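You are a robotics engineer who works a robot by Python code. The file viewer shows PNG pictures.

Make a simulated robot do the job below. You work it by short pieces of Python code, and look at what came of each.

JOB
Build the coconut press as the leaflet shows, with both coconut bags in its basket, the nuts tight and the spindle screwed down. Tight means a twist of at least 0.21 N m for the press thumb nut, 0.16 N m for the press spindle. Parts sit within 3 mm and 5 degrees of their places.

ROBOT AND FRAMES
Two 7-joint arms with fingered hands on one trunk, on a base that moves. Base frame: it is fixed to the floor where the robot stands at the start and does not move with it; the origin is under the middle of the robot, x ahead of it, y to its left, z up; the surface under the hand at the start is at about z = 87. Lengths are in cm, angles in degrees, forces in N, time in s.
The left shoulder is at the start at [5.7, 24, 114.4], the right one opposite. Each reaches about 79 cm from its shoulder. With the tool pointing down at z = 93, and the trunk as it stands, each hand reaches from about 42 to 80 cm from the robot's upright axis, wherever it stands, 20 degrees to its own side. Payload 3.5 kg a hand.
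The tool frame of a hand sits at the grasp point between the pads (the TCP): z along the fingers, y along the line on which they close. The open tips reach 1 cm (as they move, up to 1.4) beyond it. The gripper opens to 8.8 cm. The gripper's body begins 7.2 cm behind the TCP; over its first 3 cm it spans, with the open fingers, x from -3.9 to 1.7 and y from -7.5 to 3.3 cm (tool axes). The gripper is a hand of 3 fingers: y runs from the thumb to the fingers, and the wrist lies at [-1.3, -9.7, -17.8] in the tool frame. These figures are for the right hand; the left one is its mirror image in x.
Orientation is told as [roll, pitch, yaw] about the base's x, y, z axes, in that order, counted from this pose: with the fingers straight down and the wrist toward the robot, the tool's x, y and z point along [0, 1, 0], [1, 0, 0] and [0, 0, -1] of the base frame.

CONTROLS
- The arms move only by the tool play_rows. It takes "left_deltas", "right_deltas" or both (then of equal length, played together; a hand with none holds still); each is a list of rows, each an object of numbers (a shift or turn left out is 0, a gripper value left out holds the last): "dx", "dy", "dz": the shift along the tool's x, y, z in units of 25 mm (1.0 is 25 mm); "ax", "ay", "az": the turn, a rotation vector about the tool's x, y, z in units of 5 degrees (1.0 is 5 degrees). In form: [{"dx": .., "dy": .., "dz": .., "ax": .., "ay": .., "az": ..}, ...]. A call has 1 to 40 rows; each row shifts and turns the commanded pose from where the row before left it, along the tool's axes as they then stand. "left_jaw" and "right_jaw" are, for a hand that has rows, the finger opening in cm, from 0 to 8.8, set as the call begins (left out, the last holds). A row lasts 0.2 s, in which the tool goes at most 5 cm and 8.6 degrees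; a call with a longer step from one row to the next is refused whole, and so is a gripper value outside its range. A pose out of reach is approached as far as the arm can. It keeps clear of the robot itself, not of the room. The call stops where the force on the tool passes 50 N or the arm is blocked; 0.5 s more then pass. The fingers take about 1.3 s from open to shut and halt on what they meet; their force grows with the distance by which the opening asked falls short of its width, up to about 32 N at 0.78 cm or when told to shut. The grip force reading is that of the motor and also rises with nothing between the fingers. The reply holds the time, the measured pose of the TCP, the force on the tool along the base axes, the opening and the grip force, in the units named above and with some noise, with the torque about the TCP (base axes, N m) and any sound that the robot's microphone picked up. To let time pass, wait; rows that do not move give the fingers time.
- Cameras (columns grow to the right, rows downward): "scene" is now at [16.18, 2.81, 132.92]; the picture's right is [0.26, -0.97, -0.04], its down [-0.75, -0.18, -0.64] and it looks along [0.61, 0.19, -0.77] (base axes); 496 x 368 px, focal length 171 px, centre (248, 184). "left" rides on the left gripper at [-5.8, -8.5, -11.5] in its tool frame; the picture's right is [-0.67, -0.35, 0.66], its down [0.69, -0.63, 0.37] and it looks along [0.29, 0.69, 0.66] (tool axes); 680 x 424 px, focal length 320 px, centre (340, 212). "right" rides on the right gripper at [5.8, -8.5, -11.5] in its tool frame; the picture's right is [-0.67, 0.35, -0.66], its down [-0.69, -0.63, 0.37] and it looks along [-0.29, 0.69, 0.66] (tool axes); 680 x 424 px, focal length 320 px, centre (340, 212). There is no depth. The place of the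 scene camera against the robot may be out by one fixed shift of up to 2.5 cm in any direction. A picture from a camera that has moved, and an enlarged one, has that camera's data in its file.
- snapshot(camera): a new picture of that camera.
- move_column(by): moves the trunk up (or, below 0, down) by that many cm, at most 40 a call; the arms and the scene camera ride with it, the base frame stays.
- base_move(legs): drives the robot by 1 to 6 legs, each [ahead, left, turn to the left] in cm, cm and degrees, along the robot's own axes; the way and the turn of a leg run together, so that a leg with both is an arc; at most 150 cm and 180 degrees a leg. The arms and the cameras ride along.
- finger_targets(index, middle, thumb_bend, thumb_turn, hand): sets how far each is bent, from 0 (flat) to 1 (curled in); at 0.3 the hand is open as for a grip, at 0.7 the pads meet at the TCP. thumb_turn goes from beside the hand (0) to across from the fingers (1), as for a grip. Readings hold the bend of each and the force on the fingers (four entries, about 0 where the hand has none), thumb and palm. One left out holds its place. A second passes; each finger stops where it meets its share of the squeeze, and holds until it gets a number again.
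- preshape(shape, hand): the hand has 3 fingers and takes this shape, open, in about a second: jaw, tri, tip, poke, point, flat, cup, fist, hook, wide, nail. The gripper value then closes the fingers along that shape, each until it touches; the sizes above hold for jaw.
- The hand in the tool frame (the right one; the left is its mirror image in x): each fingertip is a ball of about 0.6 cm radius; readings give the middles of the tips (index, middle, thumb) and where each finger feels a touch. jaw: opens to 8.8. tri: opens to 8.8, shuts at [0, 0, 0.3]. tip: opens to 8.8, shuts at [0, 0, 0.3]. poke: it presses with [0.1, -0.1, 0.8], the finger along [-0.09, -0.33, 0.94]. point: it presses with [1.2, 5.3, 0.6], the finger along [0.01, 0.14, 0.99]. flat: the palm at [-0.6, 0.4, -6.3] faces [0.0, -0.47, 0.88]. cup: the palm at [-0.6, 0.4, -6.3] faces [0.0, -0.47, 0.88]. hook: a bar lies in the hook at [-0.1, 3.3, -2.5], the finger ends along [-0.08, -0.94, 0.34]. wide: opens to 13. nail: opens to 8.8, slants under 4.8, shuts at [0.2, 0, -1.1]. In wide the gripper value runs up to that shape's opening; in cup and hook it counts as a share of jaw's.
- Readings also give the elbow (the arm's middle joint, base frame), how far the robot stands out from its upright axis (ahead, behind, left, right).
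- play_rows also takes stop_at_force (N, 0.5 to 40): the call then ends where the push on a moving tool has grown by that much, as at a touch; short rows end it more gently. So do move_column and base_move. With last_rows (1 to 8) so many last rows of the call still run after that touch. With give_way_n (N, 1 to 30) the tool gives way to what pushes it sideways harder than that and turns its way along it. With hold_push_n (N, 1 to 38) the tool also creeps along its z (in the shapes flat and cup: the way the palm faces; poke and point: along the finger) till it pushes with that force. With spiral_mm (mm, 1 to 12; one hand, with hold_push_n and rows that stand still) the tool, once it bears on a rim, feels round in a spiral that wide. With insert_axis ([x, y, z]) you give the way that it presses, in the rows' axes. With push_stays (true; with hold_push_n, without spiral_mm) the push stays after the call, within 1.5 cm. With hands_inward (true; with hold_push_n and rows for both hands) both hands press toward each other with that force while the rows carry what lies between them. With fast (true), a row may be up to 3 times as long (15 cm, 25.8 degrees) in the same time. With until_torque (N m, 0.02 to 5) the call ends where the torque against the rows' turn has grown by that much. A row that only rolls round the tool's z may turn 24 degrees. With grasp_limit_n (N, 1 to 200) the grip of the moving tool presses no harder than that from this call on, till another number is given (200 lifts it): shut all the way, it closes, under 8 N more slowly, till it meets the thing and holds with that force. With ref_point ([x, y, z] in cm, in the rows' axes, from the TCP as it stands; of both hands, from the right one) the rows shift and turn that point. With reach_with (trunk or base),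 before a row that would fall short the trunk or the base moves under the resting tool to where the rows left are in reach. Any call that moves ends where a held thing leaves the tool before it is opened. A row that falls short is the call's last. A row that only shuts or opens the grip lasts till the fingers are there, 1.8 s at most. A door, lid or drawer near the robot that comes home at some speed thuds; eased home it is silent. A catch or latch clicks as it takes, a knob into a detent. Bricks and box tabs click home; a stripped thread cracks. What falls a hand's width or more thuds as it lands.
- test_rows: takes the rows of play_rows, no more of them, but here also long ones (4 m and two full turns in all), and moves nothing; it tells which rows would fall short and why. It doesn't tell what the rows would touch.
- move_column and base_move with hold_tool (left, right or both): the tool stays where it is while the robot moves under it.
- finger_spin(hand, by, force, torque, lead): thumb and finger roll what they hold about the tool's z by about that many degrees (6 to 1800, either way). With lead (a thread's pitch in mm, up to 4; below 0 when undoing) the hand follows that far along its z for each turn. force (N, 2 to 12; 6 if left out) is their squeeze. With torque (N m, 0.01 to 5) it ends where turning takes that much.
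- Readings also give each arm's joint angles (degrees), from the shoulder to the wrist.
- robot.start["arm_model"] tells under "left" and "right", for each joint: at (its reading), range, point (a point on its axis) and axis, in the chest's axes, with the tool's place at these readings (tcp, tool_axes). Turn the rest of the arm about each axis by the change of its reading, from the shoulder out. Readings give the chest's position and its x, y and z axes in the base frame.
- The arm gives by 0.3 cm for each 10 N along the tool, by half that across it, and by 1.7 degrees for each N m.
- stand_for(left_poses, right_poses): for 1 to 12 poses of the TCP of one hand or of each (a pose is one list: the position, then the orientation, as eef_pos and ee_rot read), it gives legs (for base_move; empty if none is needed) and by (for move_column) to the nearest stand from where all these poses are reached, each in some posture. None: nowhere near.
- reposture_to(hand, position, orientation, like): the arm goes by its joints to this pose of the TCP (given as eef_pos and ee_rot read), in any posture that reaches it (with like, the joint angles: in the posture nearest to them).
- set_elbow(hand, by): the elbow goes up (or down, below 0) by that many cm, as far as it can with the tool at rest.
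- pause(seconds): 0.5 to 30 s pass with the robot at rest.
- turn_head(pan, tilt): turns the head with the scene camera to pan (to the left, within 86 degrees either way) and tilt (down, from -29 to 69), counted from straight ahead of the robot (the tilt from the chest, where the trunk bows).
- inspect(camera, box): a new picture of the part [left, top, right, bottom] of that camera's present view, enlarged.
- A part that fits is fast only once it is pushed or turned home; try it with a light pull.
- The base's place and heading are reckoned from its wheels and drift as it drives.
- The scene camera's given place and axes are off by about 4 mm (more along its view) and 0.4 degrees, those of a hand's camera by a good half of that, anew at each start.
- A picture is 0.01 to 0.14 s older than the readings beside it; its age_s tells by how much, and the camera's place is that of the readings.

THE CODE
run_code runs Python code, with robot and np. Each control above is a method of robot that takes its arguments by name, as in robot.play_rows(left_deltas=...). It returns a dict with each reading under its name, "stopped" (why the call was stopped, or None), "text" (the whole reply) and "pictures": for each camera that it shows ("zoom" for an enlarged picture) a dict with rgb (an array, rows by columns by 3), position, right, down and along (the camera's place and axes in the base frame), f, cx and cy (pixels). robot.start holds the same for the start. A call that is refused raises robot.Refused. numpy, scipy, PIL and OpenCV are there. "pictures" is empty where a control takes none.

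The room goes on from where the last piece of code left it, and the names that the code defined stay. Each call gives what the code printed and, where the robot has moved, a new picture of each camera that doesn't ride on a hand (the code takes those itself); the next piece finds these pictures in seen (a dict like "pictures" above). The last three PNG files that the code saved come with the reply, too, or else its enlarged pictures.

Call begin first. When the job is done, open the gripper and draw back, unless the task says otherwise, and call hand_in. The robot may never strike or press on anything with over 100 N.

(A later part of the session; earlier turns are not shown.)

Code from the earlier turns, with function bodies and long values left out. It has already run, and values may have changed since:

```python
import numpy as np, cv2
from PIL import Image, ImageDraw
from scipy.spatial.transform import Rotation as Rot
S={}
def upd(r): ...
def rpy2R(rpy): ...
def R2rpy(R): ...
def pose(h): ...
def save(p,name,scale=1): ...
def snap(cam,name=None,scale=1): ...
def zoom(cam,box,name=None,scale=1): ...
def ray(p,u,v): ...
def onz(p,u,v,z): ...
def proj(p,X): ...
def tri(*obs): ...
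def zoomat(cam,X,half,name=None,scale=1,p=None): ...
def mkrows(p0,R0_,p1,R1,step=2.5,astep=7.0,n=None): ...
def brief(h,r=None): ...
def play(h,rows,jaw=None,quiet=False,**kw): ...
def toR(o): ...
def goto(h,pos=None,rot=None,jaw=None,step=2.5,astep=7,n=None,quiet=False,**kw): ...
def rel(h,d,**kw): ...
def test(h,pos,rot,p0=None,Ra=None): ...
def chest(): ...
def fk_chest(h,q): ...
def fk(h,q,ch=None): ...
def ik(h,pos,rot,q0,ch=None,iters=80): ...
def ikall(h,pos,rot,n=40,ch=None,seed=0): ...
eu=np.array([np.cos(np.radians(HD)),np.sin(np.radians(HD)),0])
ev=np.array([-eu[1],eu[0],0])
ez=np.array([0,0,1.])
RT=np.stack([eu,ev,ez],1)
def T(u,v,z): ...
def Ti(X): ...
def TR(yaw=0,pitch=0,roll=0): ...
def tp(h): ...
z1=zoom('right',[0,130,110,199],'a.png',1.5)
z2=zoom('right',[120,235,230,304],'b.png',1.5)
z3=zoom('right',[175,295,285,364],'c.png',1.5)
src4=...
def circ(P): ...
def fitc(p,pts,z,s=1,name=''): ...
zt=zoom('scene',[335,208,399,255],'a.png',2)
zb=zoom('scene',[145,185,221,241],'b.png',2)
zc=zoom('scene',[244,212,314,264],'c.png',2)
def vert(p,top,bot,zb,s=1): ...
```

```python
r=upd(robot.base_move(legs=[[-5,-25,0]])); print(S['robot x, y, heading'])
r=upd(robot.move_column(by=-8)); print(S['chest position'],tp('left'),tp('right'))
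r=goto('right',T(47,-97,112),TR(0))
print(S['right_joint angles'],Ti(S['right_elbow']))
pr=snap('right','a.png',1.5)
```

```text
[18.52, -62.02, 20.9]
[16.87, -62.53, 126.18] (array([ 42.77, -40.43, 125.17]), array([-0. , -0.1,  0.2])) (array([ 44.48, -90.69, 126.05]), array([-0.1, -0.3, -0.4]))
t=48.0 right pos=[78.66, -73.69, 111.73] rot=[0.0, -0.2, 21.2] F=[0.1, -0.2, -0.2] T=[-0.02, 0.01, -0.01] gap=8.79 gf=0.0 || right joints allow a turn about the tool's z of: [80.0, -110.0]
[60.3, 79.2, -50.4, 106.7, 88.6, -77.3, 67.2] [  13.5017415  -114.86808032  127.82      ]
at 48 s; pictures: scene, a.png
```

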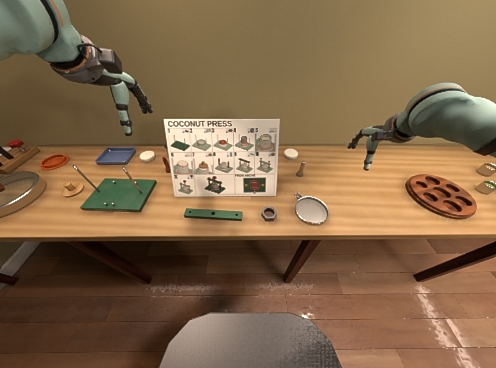

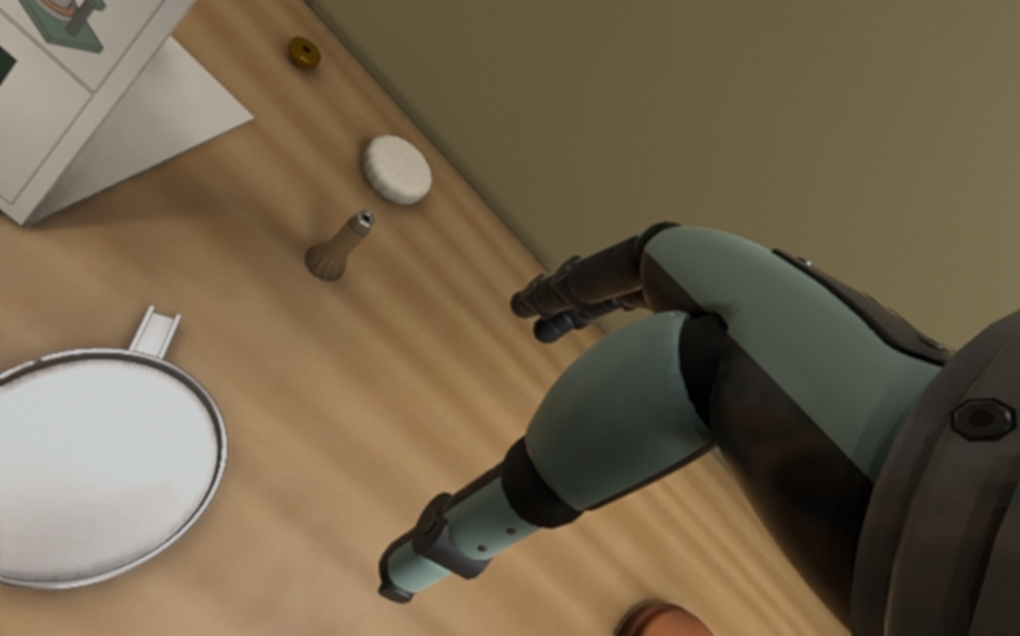

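```python
prA=pr
r=goto('right',T(47,-106,92),TR(0))
prB=snap('right','a.png',1.5)
r=goto('right',T(47,-106,86.5),TR(0),step=0.2,stop_at_force=2.5)
r=upd(robot.pause(seconds=1));brief('right',r);print(S['right_fingertips'],S['right_finger forces'])
r=rel('right',[0,0,4])
```

```text
t=50.8 right pos=[81.82, -82.13, 92.09] rot=[0.2, 0.1, 20.6] F=[-0.3, 0.1, 0.4] T=[-0.02, -0.02, 0.03] gap=8.79 gf=0.1 || right joints allow a turn about the tool's z of: [100.0, -10.0]
t=55.8 right pos=[81.76, -82.08, 87.92] rot=[-0.3, 0.3, 21.1] F=[0.8, 0.4, -0.1] T=[0.01, 0.02, -0.03] gap=8.79 gf=0.1 STOPPED:stopped in row 22 (right hand): the force on the tool changed by as much as was asked; the commanded pose now lies on the row's line, as far along as the tool got || right joints allow a turn about the tool's z of: [130.0, -10.0] | stopped in row 22 (right hand): the force on the tool changed by as much as was asked; the commanded pose now lies on the row's line, as far along as the tool got
t=56.8 right pos=[81.74, -82.07, 87.93] rot=[-0.3, 0.3, 21.1] F=[0.2, 0.1, -1.0] T=[0.01, 0.03, 0.02] gap=8.79 gf=0.0
[[0.56, 4.95, 0.21], [-0.9, 4.99, 0.32], [0.06, -4.98, 0.07]] [0.0, 0.0, 0.1, 0.0, 0.0, 0.1]
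t=57.5 right pos=[81.76, -82.19, 91.96] rot=[-0.3, 0.2, 21.1] F=[-1.0, 0.0, -1.2] T=[-0.01, -0.01, 0.0] gap=8.79 gf=0.0 || right joints allow a turn about the tool's z of: [100.0, -10.0]
at 58 s; pictures: scene, a.png
```

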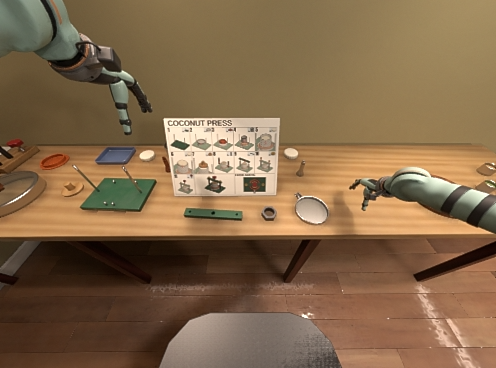

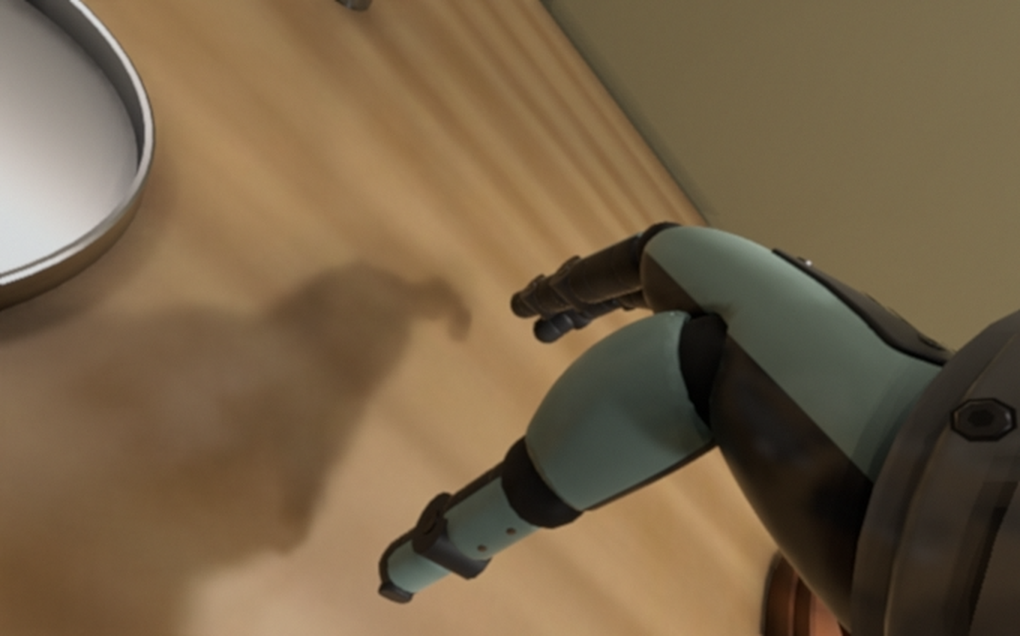

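```python
r=goto('right',T(45,-90,112),TR(0))
for c in ('right','scene'):
    for i in range(4):
        p=snap(c); print(c,p['position'],p['along'],p['right'],p['age_s'])
for i in range(4):
    r=upd(robot.pause(seconds=0.5)); print(S['right_eef_pos'],S['right_ee_rot'],S['right_ft_force'],snap('right')['position'])
import os;print(os.cpu_count(),cv2.__version__)
```

```text
t=60.5 right pos=[74.4, -67.73, 112.01] rot=[0.2, 0.1, 21.0] F=[-0.1, 0.0, 0.6] T=[0.02, -0.03, 0.0] gap=8.79 gf=0.0 || right joints allow a turn about the tool's z of: [100.0, -120.0]
right [ 64.27 -65.32 123.62] [ 0.7483 -0.0161 -0.6631] [ 0.5672 -0.5027  0.6523] 0.042
right [ 64.27 -65.32 123.62] [ 0.7483 -0.0161 -0.6631] [ 0.5672 -0.5027  0.6523] 0.042
right [ 64.27 -65.32 123.62] [ 0.7483 -0.0161 -0.6631] [ 0.5672 -0.5027  0.6523] 0.042
right [ 64.27 -65.32 123.62] [ 0.7483 -0.0161 -0.6631] [ 0.5672 -0.5027  0.6523] 0.042
scene [ 28.95 -58.08 145.08] [ 0.634   0.2406 -0.735 ] [ 3.545e-01 -9.350e-01 -3.000e-04] 0.048
scene [ 28.95 -58.08 145.08] [ 0.634   0.2406 -0.735 ] [ 3.545e-01 -9.350e-01 -3.000e-04] 0.048
scene [ 28.95 -58.08 145.08] [ 0.634   0.2406 -0.735 ] [ 3.545e-01 -9.350e-01 -3.000e-04] 0.048
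scene [ 28.95 -58.08 145.08] [ 0.634   0.2406 -0.735 ] [ 3.545e-01 -9.350e-01 -3.000e-04] 0.048
[74.44, -67.91, 111.87] [0.3, 0.1, 21.0] [-0.1, 0.9, -0.8] [ 64.41 -65.56 123.43]
[74.44, -67.9, 111.87] [0.2, 0.1, 21.0] [0.6, 0.0, -0.1] [ 64.41 -65.55 123.42]
[74.44, -67.9, 111.87] [0.2, 0.1, 21.0] [0.3, -0.7, -0.9] [ 64.41 -65.56 123.42]
[74.44, -67.9, 111.87] [0.2, 0.1, 21.0] [-0.6, -0.4, 0.4] [ 64.41 -65.56 123.42]
2 4.12.0
at 63 s; pictures: scene
```

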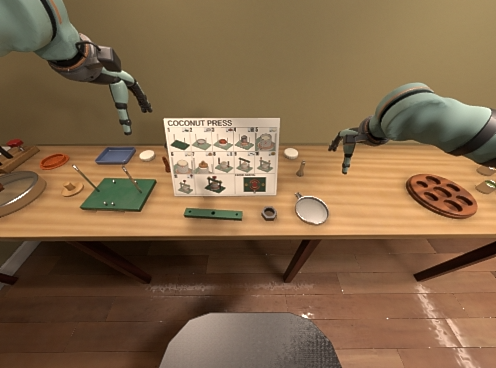

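```python
def settle(t=0.6): return upd(robot.pause(seconds=t))
goto('left',T(42,-22,125),TR(0),quiet=True)
cal={'right':[],'left':[],'scene':[]}
poses=[((42,-74,116),(0,0,0)),((45,-84,116),(35,0,0)),((50,-92,116),(65,0,0)),((42,-74,112),(0,-18,0)),((45,-74,124),(0,18,0)),((42,-76,118),(0,0,22)),((42,-72,118),(0,0,-22)),((42,-66,120),(-30,0,0)),((40,-62,121),(-55,0,0))]
for P,a in poses:
    r=goto('right',T(*P),TR(*a),quiet=True); settle(0.8)
    print(tp('right'),r['stopped'],S['right_joint angles'])
    cal['right'].append((snap('right'),pose('right')))
goto('right',T(42,-92,118),TR(0),quiet=True)
Image.fromarray(np.vstack([np.hstack([c[0]['rgb'][::2,::2] for c in cal['right'][i:i+3]]) for i in (0,3,6)])).save('a.png')
```

```text
(array([ 41.95, -73.96, 115.92]), array([0.1, 0.1, 0. ])) None [85.8, 52.8, -63.4, 116.4, 96.7, -108.9, 114.9]
(array([ 44.89, -84.08, 116.26]), array([-0.2,  0. , 35.2])) None [66.1, 67.3, -43.6, 107.9, 104.5, -83.3, 42.8]
(array([ 50.06, -91.95, 116.02]), array([-0.1,  0.2, 64.5])) None [66.0, 60.7, -37.1, 74.8, 131.3, -97.5, -9.8]
(array([ 41.87, -74.2 , 112.02]), array([  0. , -17.9,   0.3])) None [64.6, 46.7, -55.0, 128.2, 67.3, -119.5, 119.6]
(array([ 45.07, -73.85, 123.94]), array([ 0.2, 17.6,  0. ])) None [92.1, 43.3, -52.3, 87.0, 125.1, -129.3, 105.9]
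(array([ 41.75, -76.05, 118.02]), array([21.8,  0.6, -0.1])) None [59.9, 52.8, -31.3, 120.3, 94.2, -105.3, 106.6]
(array([ 42.05, -72.15, 118.03]), array([-21.8,  -0.4,   0.3])) None [95.3, 38.9, -68.2, 106.6, 113.2, -139.6, 125.4]
(array([ 42.06, -65.87, 119.96]), array([  0.1,  -0.2, -30.1])) None [107.2, 33.3, -76.2, 96.7, 121.4, -130.4, 158.9]
(array([ 40.13, -62.  , 121.09]), array([ -0.2,   0.3, -55.2])) None [128.9, 20.7, -100.1, 80.6, 144.8, -119.9, 171.8]
at 94 s; pictures: scene, a.png
```

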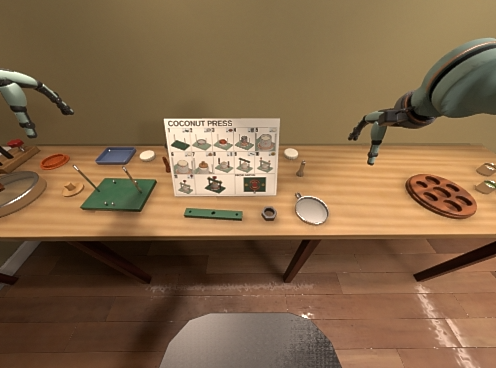

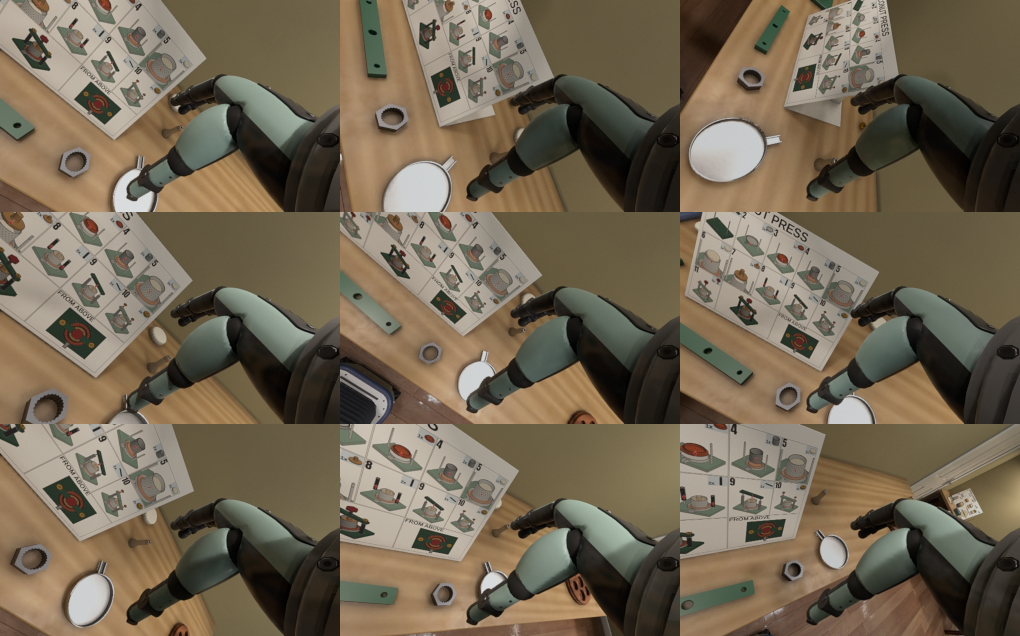

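```python
poses=[((42,-38,116),(0,0,0)),((45,-30,118),(-30,0,0)),((48,-26,120),(-50,0,0)),((42,-38,112),(0,-18,0)),((45,-38,124),(0,18,0)),((42,-36,118),(0,0,-22)),((42,-40,118),(0,0,22)),((42,-44,120),(30,0,0)),((40,-46,121),(55,0,0))]
for P,a in poses:
    r=goto('left',T(*P),TR(*a),quiet=True); settle(0.8)
    print(tp('left'),r['stopped'],S['left_joint angles'])
    cal['left'].append((snap('left'),pose('left')))
goto('left',T(40,-30,125),TR(0),quiet=True)
Image.fromarray(np.vstack([np.hstack([c[0]['rgb'][::2,::2] for c in cal['left'][i:i+3]]) for i in (0,3,6)])).save('a.png')
for pan,tilt in [(0,45),(30,45),(-25,45),(0,25),(10,62)]:
    upd(robot.turn_head(pan=pan,tilt=tilt)); settle(0.6)
    p=snap('scene'); z=zoomat('scene',T(60,-56,100),75,p=p)
    cal['scene'].append((z,(pan,tilt)))
save(cal['scene'][0][0],'b.png',2)
upd(robot.turn_head(pan=0,tilt=45))
```

```text
(array([ 41.72, -37.84, 115.97]), array([ 0.2,  0. , -0.2])) None [69.7, 83.1, -53.2, 121.8, 95.3, -88.1, 84.9]
(array([ 45.04, -30.03, 117.89]), array([ -0.1,   0. , -30.2])) None [60.3, 86.8, -43.4, 98.8, 119.5, -74.1, 18.7]
(array([ 48.04, -25.95, 120.06]), array([  0.1,   0. , -49.9])) None [65.5, 77.8, -40.7, 74.2, 138.1, -93.5, -9.6]
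(array([ 42.04, -38.12, 112.22]), array([ -0.3, -17.9,   0.2])) None [50.2, 83.4, -46.4, 133.3, 60.0, -78.3, 96.3]
(array([ 44.91, -38.29, 123.85]), array([ 0., 18., -0.])) None [87.5, 69.9, -56.5, 92.3, 127.3, -115.9, 80.9]
(array([ 41.89, -35.89, 118.02]), array([-21.7,   0.1,  -0.1])) None [51.9, 91.3, -36.9, 115.1, 107.4, -64.8, 66.8]
(array([ 42.17, -39.93, 118.  ]), array([21.9, -0.1,  0. ])) None [82.9, 69.6, -62.0, 121.0, 100.9, -121.0, 99.9]
(array([ 41.95, -44.07, 119.83]), array([ 0.1,  0.2, 29.8])) None [93.4, 67.3, -69.2, 117.5, 112.8, -122.5, 139.9]
(array([ 39.95, -45.99, 121.24]), array([-0.4, -0.2, 55.1])) None [114.4, 59.9, -90.8, 112.8, 132.5, -128.9, 172.7]
at 131 s; pictures: scene, a.png, b.png
```

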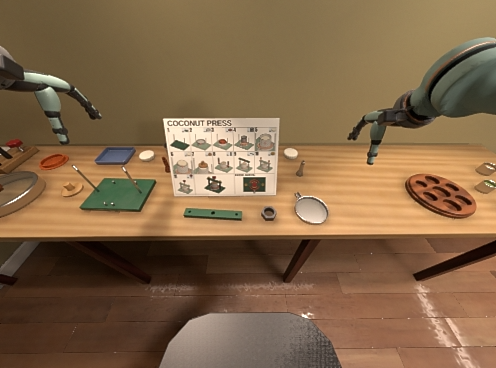

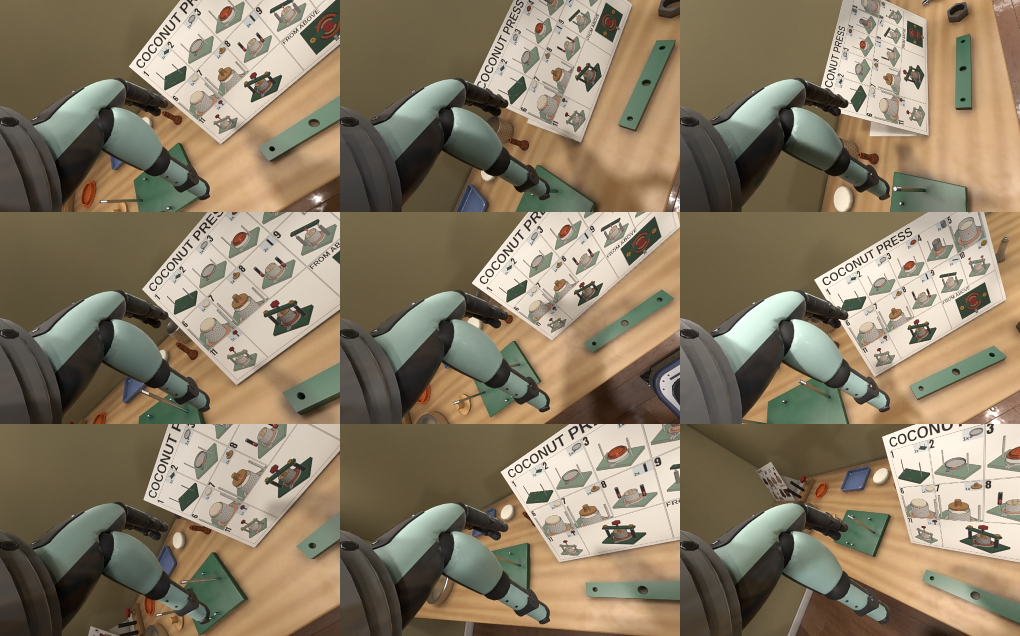

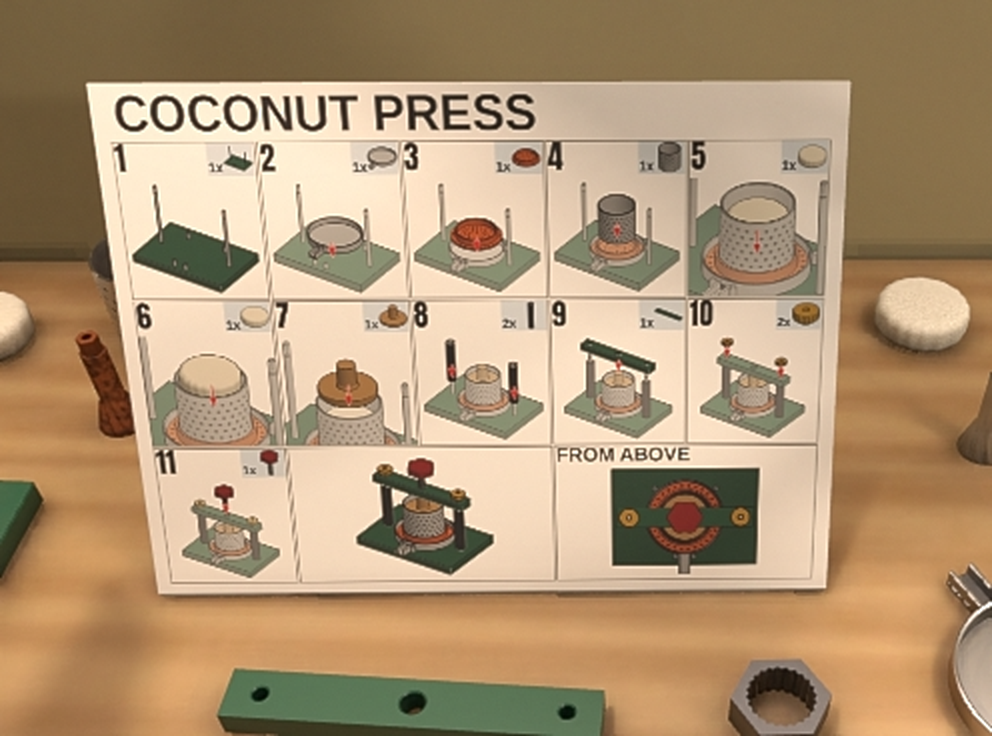

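```python
import pickle; pickle.dump(cal,open('cal.pkl','wb'))
from scipy.optimize import least_squares
O=T(68,-33,114); es=-ev; et=T(52.7,0,87)-T(68,0,114); et/=np.linalg.norm(et)
K=20
def plane(s,t): return O+np.multiply.outer(s/K,es)+np.multiply.outer(t/K,et)
ss,tt=np.meshgrid(np.arange(46*K),np.arange(32*K))
def rect(p):
    uv=proj(p,plane(ss,tt)).astype(np.float32)-0.5
    return cv2.remap(cv2.cvtColor(p['rgb'],cv2.COLOR_RGB2GRAY),uv[...,0],uv[...,1],cv2.INTER_CUBIC)
views=[('scene',c[0]) for c in cal['scene']]+[('right',c[0]) for c in cal['right']]+[('left',c[0]) for c in cal['left']]
R_=[rect(p) for c,p in views]
sift=cv2.SIFT_create()
kd=[sift.detectAndCompute(im,None) for im in R_]
ref=R_[0]
pts=cv2.goodFeaturesToTrack(cv2.GaussianBlur(ref,(0,0),2),120,0.02,35)[:,0]
pts=np.round(pts[(pts[:,0]>60)&(pts[:,0]<860)&(pts[:,1]>30)&(pts[:,1]<590)]).astype(int)
obs=[]
for i,(c,p) in enumerate(views):
    m=cv2.BFMatcher().knnMatch(kd[0][1],kd[i][1],k=2)
    g=[a for a,b in m if a.distance<0.8*b.distance]
    A=np.float32([kd[0][0][a.queryIdx].pt for a in g]);B=np.float32([kd[i][0][a.trainIdx].pt for a in g])
    k=np.linalg.norm(A-B,axis=1)<90
    H,inl=cv2.findHomography(A[k],B[k],cv2.RANSAC,3)
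    W=cv2.warpPerspective(R_[i],H,ref.shape[::-1],flags=cv2.WARP_INVERSE_MAP|cv2.INTER_CUBIC)
    n=0
    for j,(x,y) in enumerate(pts):
        h=20;s=6
        t=cv2.GaussianBlur(ref,(0,0),1)[y-h:y+h+1,x-h:x+h+1]; w=W[y-h-s:y+h+s+1,x-h-s:x+h+s+1]
        if w.min()==0: continue
        cc=cv2.matchTemplate(w,t,cv2.TM_CCOEFF_NORMED); iy,ix=np.unravel_index(cc.argmax(),cc.shape)
        if cc.max()<0.85 or min(ix,iy)==0 or max(ix,iy)==2*s: continue
        dx=0.5*(cc[iy,ix-1]-cc[iy,ix+1])/(cc[iy,ix-1]-2*cc[iy,ix]+cc[iy,ix+1]);dy=0.5*(cc[iy-1,ix]-cc[iy+1,ix])/(cc[iy-1,ix]-2*cc[iy,ix]+cc[iy+1,ix])
        q=H@np.array([x+ix-s+dx,y+iy-s+dy,1]);q=q[:2]/q[2]
        obs.append((i,j,*proj(p,plane(q[0],q[1]))));n+=1
    print(c,inl.sum(),n,end='; ')
obs=np.array(obs)
```

```text
scene 3169 105; scene 817 104; scene 743 102; scene 972 105; scene 802 103; right 180 60; right 147 65; right 125 73; right 222 56; right 160 64; right 223 100; right 179 41; right 204 56; right 158 44; left 395 66; left 303 79; left 274 93; left 429 68; left 287 70; left 425 102; left 280 51; left 337 63; left 260 49;
at 131 s; pictures: none, as the robot has not moved
```

```python
def corr(p,x,shift=None):
    C=np.stack([p['right'],p['down'],p['along']],1); U,_,Vt=np.linalg.svd(C); C=U@Vt
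    pos=np.array(p['position'])+C@x[:3]
    if shift is not None: pos=pos+shift
    C=C@Rot.from_rotvec(np.radians(x[3:6])).as_matrix()
    q=dict(p);q['position']=pos;q['right'],q['down'],q['along']=C.T;return q
idx={'scene':0,'right':6,'left':12}
X0=plane(pts[:,0].astype(float),pts[:,1].astype(float))
def res(x,full=False):
    X=x[21:].reshape(-1,3);out=[]
    for i,(c,p) in enumerate(views):
        o=obs[obs[:,0]==i]
        q=corr(p,x[idx[c]:idx[c]+6],RT@x[18:21] if c=='scene' else None)
        out.append((proj(q,X[o[:,1].astype(int)])-o[:,2:]))
    if full: return out
    return np.r_[np.concatenate(out).ravel(),x[:18]*0.5,x[18:21]*0.1,0.01*(X-X0).ravel()]
sol=least_squares(res,np.r_[np.zeros(21),X0.ravel()],loss='soft_l1',f_scale=0.5)
x=sol.x
print('scene',x[:6].round(3),x[18:21].round(3));print('right',x[6:12].round(3));print('left',x[12:18].round(3))
for (c,p),o,o0 in zip(views,res(x,True),res(np.r_[np.zeros(21),x[21:]],True)): print(c,len(o),o.mean(0).round(2),np.sqrt((o**2).mean()).round(2),'raw',np.sqrt((o0**2).mean()).round(2))
XL=Ti(x[21:].reshape(-1,3));c=XL.mean(0);print(c,np.linalg.svd(XL-c)[1:],)
```

```text
scene [ 0.037 -0.101  0.47   0.007  0.255  0.015] [ 0.26   0.588 -1.989]
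right [-0.122  0.032  0.071 -0.022  0.034  0.006]
left [ 0.188 -0.147 -0.467  0.189  0.129  0.12 ]
scene 105 [-0.01  0.01] 0.09 raw 8.43
scene 104 [0.01 0.01] 0.09 raw 9.2
scene 102 [-0.01  0.02] 0.12 raw 11.1
scene 105 [ 0.09 -0.  ] 0.13 raw 6.69
scene 103 [-0.08 -0.02] 0.12 raw 12.35
right 60 [-0.35  0.05] 0.32 raw 0.85
right 65 [0.55 0.33] 0.48 raw 0.69
right 73 [0.09 0.3 ] 0.27 raw 0.72
right 56 [0.07 0.24] 0.28 raw 0.79
right 64 [ 0.4  -0.32] 0.38 raw 0.35
right 100 [-0.54 -0.29] 0.45 raw 0.78
right 41 [-0.47 -0.44] 0.47 raw 0.83
right 56 [ 0.17 -0.02] 0.24 raw 0.6
right 44 [0.23 0.19] 0.25 raw 0.67
left 66 [-0.26  0.62] 0.54 raw 3.82
left 79 [ 0.63 -0.03] 0.47 raw 4.01
left 93 [-0.7  -0.04] 0.58 raw 2.91
left 68 [-0.33 -0.55] 0.51 raw 4.63
left 70 [-0.01  0.47] 0.39 raw 3.86
left 102 [0.18 0.2 ] 0.26 raw 3.84
left 51 [ 0.41 -0.57] 0.52 raw 5.12
left 63 [ 0.96 -0.6 ] 0.81 raw 5.51
left 49 [-1.97  0.31] 1.47 raw 3.84
[ 59.06225689 -55.33338763 100.54467179] (array([114.18991749,  76.46029179,   0.23106495]), array([[-0.02199658,  0.99924334, -0.03207659],
       [ 0.49930685,  0.03877651,  0.86555708],
       [ 0.86614596,  0.00302324, -0.49978199]]))
at 131 s; pictures: none, as the robot has not moved
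```

```python
src5=f"CAL={{'scene':np.array({x[:6].round(4).tolist()}),'right':np.array({x[6:12].round(4).tolist()}),'left':np.array({x[12:18].round(4).tolist()})}}\nSH=np.array({x[18:21].round(4).tolist()})\n"+r'''
def corr(p,x,shift=None):
    C=np.stack([p['right'],p['down'],p['along']],1); U,_,Vt=np.linalg.svd(C); C=U@Vt
    pos=np.array(p['position'])+C@x[:3]
    if shift is not None: pos=pos+shift
    C=C@Rot.from_rotvec(np.radians(x[3:6])).as_matrix()
    q=dict(p);q['position']=pos;q['right'],q['down'],q['along']=C.T;return q
def fix(p,cam):
    sh=None
    if cam=='scene': sh=Rot.from_euler('z',S['robot x, y, heading'][2],degrees=True).as_matrix()@SH
    return corr(p,CAL[cam],sh)
def snap(cam,name=None,scale=1):
    p=fix(robot.snapshot(camera=cam)['pictures'][cam],cam)
    if name: save(p,name,scale)
    return p
def zoom(cam,box,name=None,scale=1):
    p=fix(robot.inspect(camera=cam,box=[int(round(b)) for b in box])['pictures']['zoom'],cam)
    if name: save(p,name,scale)
    return p
def settle(t=0.6): return upd(robot.pause(seconds=t))
def look(cam,P,rad,name=None,scale=1):
    "zoom on table-frame point P, covering +-rad cm"
    p=snap(cam); X=T(*P); H,W=p['rgb'].shape[:2]
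    ring=np.array([X+rad*d for d in (eu,-eu,ev,-ev,(eu+ev)*.707,(eu-ev)*.707,(ev-eu)*.707,-(eu+ev)*.707,ez*.5,-ez*.5)])
    uv=proj(p,ring);c=(uv.max(0)+uv.min(0))/2;d=(uv.max(0)-uv.min(0))/2
    hw=min(max(d[0],d[1]*W/H,W/14),W/2);hh=hw*H/W
    l=min(max(c[0]-hw,0),W-2*hw); t=min(max(c[1]-hh,0),H-2*hh)
    return zoom(cam,[l,t,l+2*hw,t+2*hh],name,scale)
def samp(p,X,img=None):
    uv=proj(p,X).astype(np.float32)-0.5
    return cv2.remap(p['rgb'] if img is None else img,uv[...,0],uv[...,1],cv2.INTER_CUBIC)
def ortho(p,P,half,N=600,circles=(),grid=1,gain=1):
    "top view at height P[2]; up=+u, left=+v"
    a=(np.arange(N)+0.5)/N*2*half-half
    VV,UU=np.meshgrid(P[1]-a,P[0]-a)
    im=samp(p,np.multiply.outer(UU,eu)+np.multiply.outer(VV,ev)+ez*P[2])
    im=Image.fromarray(np.clip(im*float(gain),0,255).astype(np.uint8));d=ImageDraw.Draw(im,'RGBA');k=N/2/half
    px=lambda u,v:((P[1]-v+half)*k,(P[0]-u+half)*k)
    if grid:
        for u in np.arange(np.ceil((P[0]-half)/grid)*grid,P[0]+half,grid):
            y=px(u,0)[1];d.line([0,y,N,y],fill=(0,255,255,60));d.text((1,y),f'{u:g}',fill=(0,255,255,255))
        for v in np.arange(np.ceil((P[1]-half)/grid)*grid,P[1]+half,grid):
            x=px(0,v)[0];d.line([x,0,x,N],fill=(0,255,255,60));d.text((x+1,N-12),f'{v:g}',fill=(0,255,255,255))
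    for (u,v,r) in circles:
        for t in np.arange(0,360,10):
            x,y=px(u+r*np.cos(np.radians(t)),v+r*np.sin(np.radians(t)));d.ellipse([x-1,y-1,x+1,y+1],fill=(255,0,255,255))
    return im
def side(ims,name):
    ims=[Image.fromarray(i['rgb']) if isinstance(i,dict) else i for i in ims]
    W=sum(i.width for i in ims);H=max(i.height for i in ims);o=Image.new('RGB',(W,H));x=0
    for i in ims:o.paste(i,(x,0));x+=i.width
    o.save(name)
def over(p,circles=(),pts=(),scale=1.5,gain=1):
    im=Image.fromarray(np.clip(p['rgb']*float(gain),0,255).astype(np.uint8));im=im.resize((int(im.width*scale),int(im.height*scale)),Image.LANCZOS);d=ImageDraw.Draw(im)
    for (u,v,z,r) in circles:
        for t in np.radians(np.arange(0,360,10)):
            x,y=proj(p,T(u+r*np.cos(t),v+r*np.sin(t),z))*scale;d.ellipse([x-1,y-1,x+1,y+1],fill=(255,0,255))
    for P in pts:
        x,y=proj(p,T(*P))*scale;d.line([x-6,y,x+6,y],fill=(0,255,255));d.line([x,y-6,x,y+6],fill=(0,255,255))
    return im
'''
open('/workdir/lib.py','a').write(src5); exec(src5)
goto('right',T(45,-97,108),TR(40),quiet=True);settle()
z1=look('right',(43.5,-89,89),9); z2=look('scene',(43.5,-89,89),9)
side([ortho(z1,(44,-89,89),10),ortho(z2,(44,-89,89),10)],'a.png'); save(z1,'b.png',1.5)
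```

```text
at 133 s; pictures: scene, a.png, b.png
```

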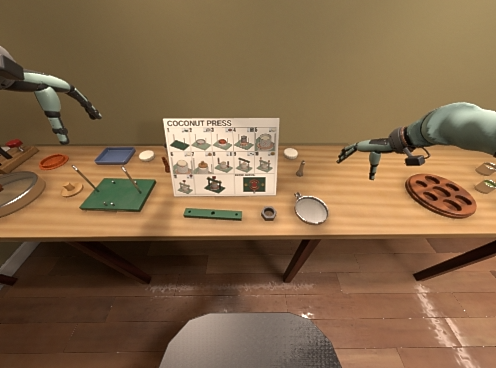

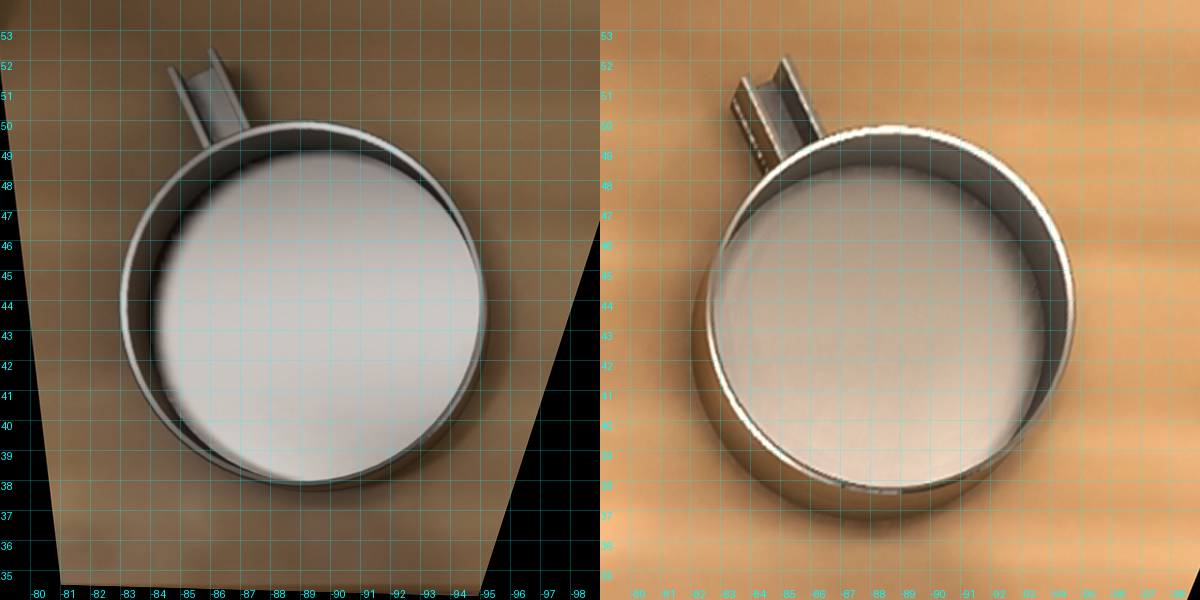

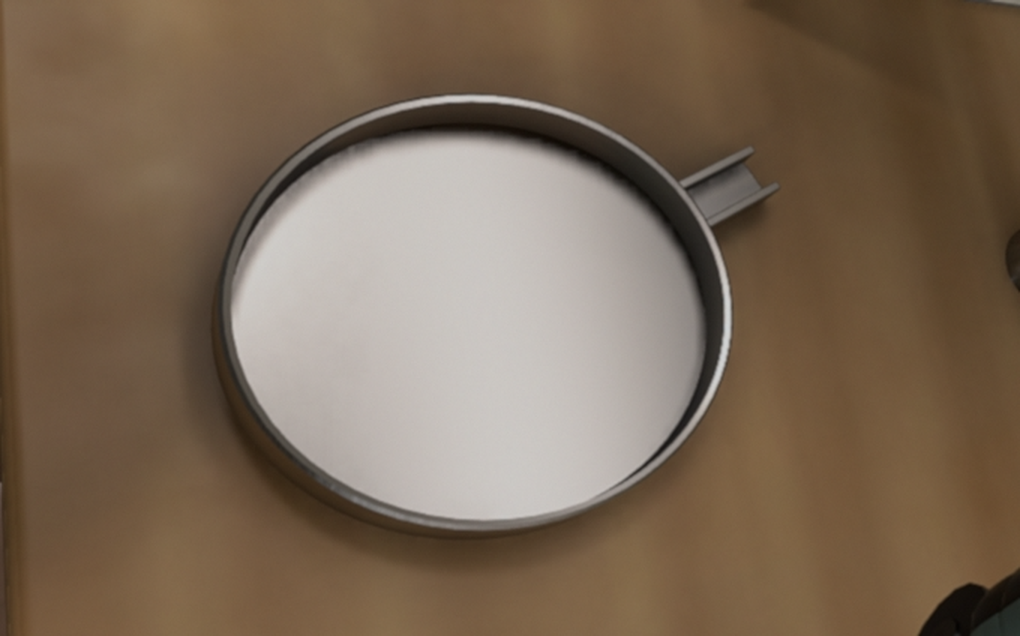

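```python
r=goto('right',T(47,-106,100),TR(10))
r=goto('right',T(47,-106,89.5),TR(10))
r=goto('right',T(47,-106,86),TR(10),step=0.15,stop_at_force=6)
r=settle(1);brief('right',r);print(S['right_fingertips'],S['right_finger forces'])
r=play('right',[dict(dz=0.04),{},{},{},{}]);print(S['right_fingertips'],S['right_finger forces'])
r=play('right',[dict(dz=0.04),{},{},{},{}]);print(S['right_fingertips'],S['right_finger forces'])
r=rel('right',[0,0,6])
```

```text
t=135.3 right pos=[81.71, -82.12, 100.04] rot=[0.0, 0.1, 30.9] F=[0.0, 0.1, -0.6] T=[-0.03, -0.02, -0.02] gap=8.79 gf=0.0 || right joints allow a turn about the tool's z of: [0.0, 0.0]
t=136.7 right pos=[81.85, -82.2, 89.39] rot=[0.0, 0.1, 30.9] F=[0.0, -0.1, -0.3] T=[0.04, -0.04, -0.02] gap=8.79 gf=0.0 || right joints allow a turn about the tool's z of: [0.0, 0.0]
t=140.0 right pos=[81.92, -82.18, 87.86] rot=[-0.1, -0.3, 31.0] F=[-0.3, 0.1, 1.7] T=[0.02, -0.07, -0.02] gap=8.78 gf=0.0 STOPPED:stopped in row 14 (right hand): the force on the tool changed by as much as was asked; the commanded pose now lies on the row's line, as far along as the tool got || right joints allow a turn about the tool's z of: [0.0, 0.0] | stopped in row 14 (right hand): the force on the tool changed by as much as was asked; the commanded pose now lies on the row's line, as far along as the tool got
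t=141.0 right pos=[81.96, -82.17, 87.93] rot=[-0.2, -0.1, 31.0] F=[-0.2, -0.2, 3.8] T=[0.03, -0.15, 0.06] gap=8.81 gf=0.1
[[0.56, 4.95, 0.21], [-0.94, 5.02, 0.4], [0.06, -4.98, 0.07]] [0.1, 2.9, 0.0, 0.0, 0.0, 0.0]
t=142.2 right pos=[81.9, -82.22, 87.9] rot=[-0.1, -0.1, 31.1] F=[0.3, -0.2, 3.8] T=[0.07, -0.2, 0.05] gap=8.73 gf=0.0 || right joints allow a turn about the tool's z of: [0.0, 0.0]
[[0.56, 4.95, 0.21], [-0.88, 4.99, 0.15], [0.06, -4.98, 0.07]] [0.0, 3.8, 0.0, 0.0, 0.1, 0.1]
t=143.3 right pos=[81.91, -82.14, 87.91] rot=[-0.2, -0.3, 31.0] F=[-1.2, 0.1, 6.3] T=[0.08, -0.26, 0.0] gap=8.77 gf=0.0 || right joints allow a turn about the tool's z of: [0.0, 0.0]
[[0.56, 4.95, 0.21], [-0.92, 4.98, 0.3], [0.06, -4.98, 0.07]] [0.0, 5.6, 0.0, 0.0, 0.0, 0.0]
t=144.4 right pos=[82.09, -82.17, 93.52] rot=[-0.1, 0.3, 31.0] F=[-0.7, 0.0, 0.0] T=[0.0, -0.01, 0.0] gap=8.75 gf=0.0 || right joints allow a turn about the tool's z of: [0.0, 0.0]
at 144 s; pictures: scene
```

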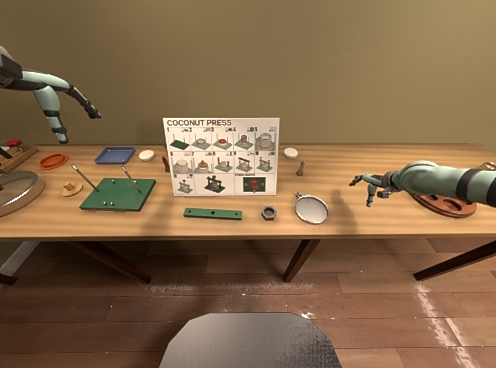

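```python
goto('right',T(45,-97,108),TR(40),quiet=True);settle()
goto('left',T(42,-42,116),TR(-10),quiet=True);settle()
a=look('scene',(42,-61,88),4); b=look('right',(42,-61,88),4); c=look('left',(42,-61,88),4)
save(a,'a.png',2);save(b,'b.png',1.5);save(c,'c.png',1.5)
zs=corr(cal['scene'][0][0],CAL['scene'],RT@SH)
n=RT@np.array([0.86614596,0.00302324,-0.49978199]);c0=T(59.06225689,-55.33338763,100.54467179)
for uv in [(159,594),(827,588),(87,83),(850,81)]:
    o,d=ray(zs,uv[0]/2,uv[1]/2);print(Ti(o+d*((c0-o)@n)/(d@n)).round(2))
```

```text
[ 51.31 -34.13  87.24]
[ 51.51 -76.31  87.34]
[ 66.38 -34.03 113.35]
[ 66.54 -76.13 113.37]
at 150 s; pictures: scene, a.png, b.png, c.png
```

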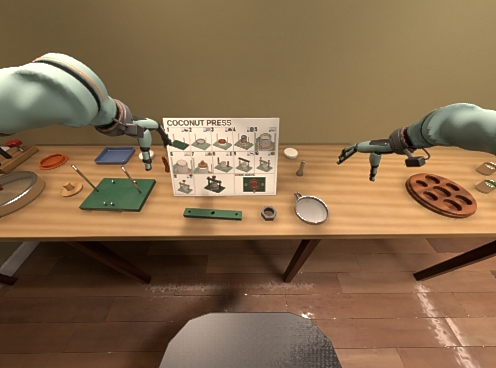

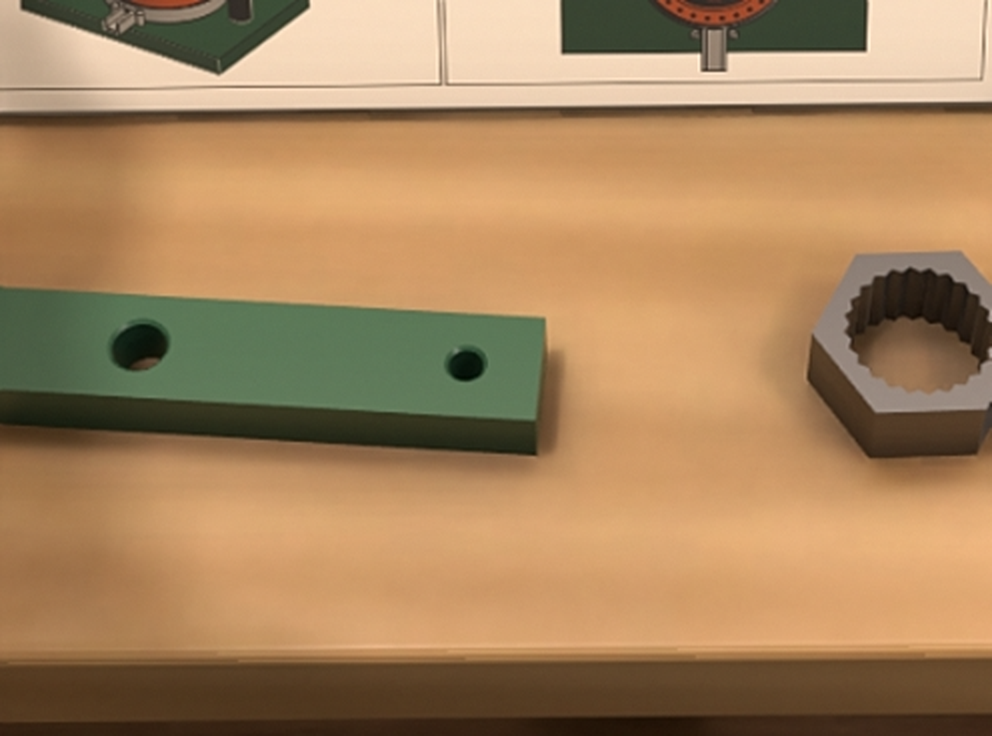

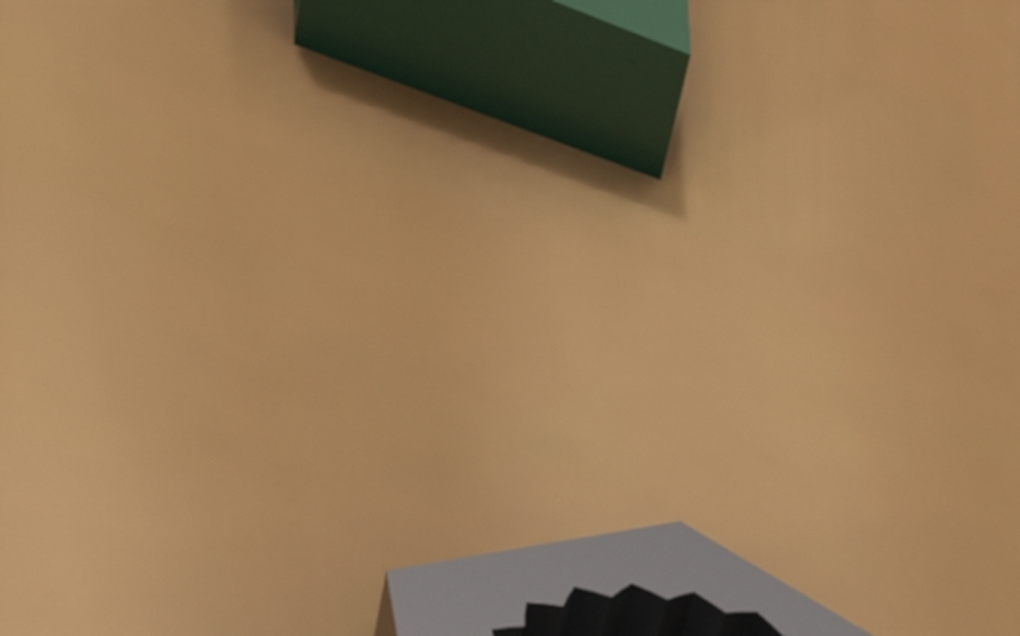

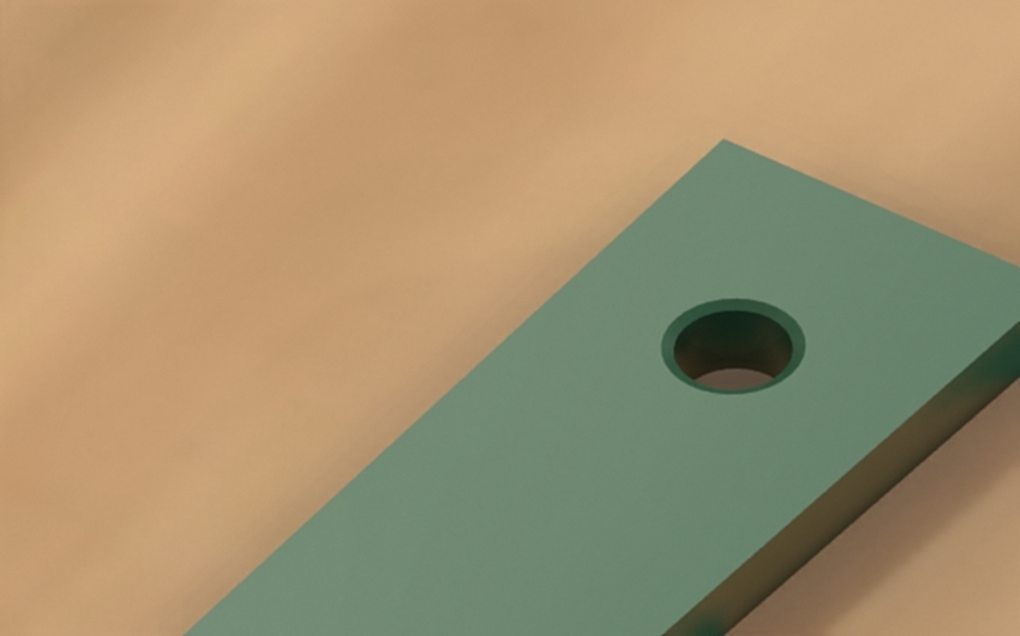

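```python
def tt_(*o):
    X,e=tri(*[(p,u/s,v/s) for p,u,v,s in o]); return Ti(X).round(2),e
print('BR top',tt_((a,546,318,2),(b,690,54,1.5),(c,723,139,1.5)))
print('BR top hands',tt_((b,690,54,1.5),(c,723,139,1.5)))
print('FR bottom',tt_((a,537,455,2),(b,295,43,1.5)))
print('hole',tt_((a,465,363,2),(c,733,346,1.5)))
print(vert(b,(690,54),(661,179),87,1.5))
fitc(c,[(662,346),(735,298),(806,346),(732,394)],88.7,1.5,'chamfer')
fitc(c,[(674,350),(735,311),(793,350)],88.6,1.5,'hole')
z1=look('right',(43.5,-89,89),9); z2=look('scene',(43.5,-89,89),9);z3=look('left',(43.5,-89,89),9)
side([ortho(z,(44,-89,88.8),8,N=500) for z in (z1,z2,z3)],'a.png')
```

```text
BR top (array([ 43.12, -62.34,  88.54]), [0.05, 0.06, 0.1])
BR top hands (array([ 43.14, -62.32,  88.56]), [0.08, 0.08])
FR bottom (array([ 39.87, -62.13,  86.81]), [0.01, 0.01])
hole (array([ 41.76, -60.24,  88.45]), [0.04, 0.04])
(array([ 43. , -62.6,  87. ]), np.float64(1.78))
chamfer c [ 41.73 -60.18] dia 1.15 err 0.0
hole c [ 41.72 -60.17] dia 0.95 err 0.0
at 150 s; pictures: a.png
```

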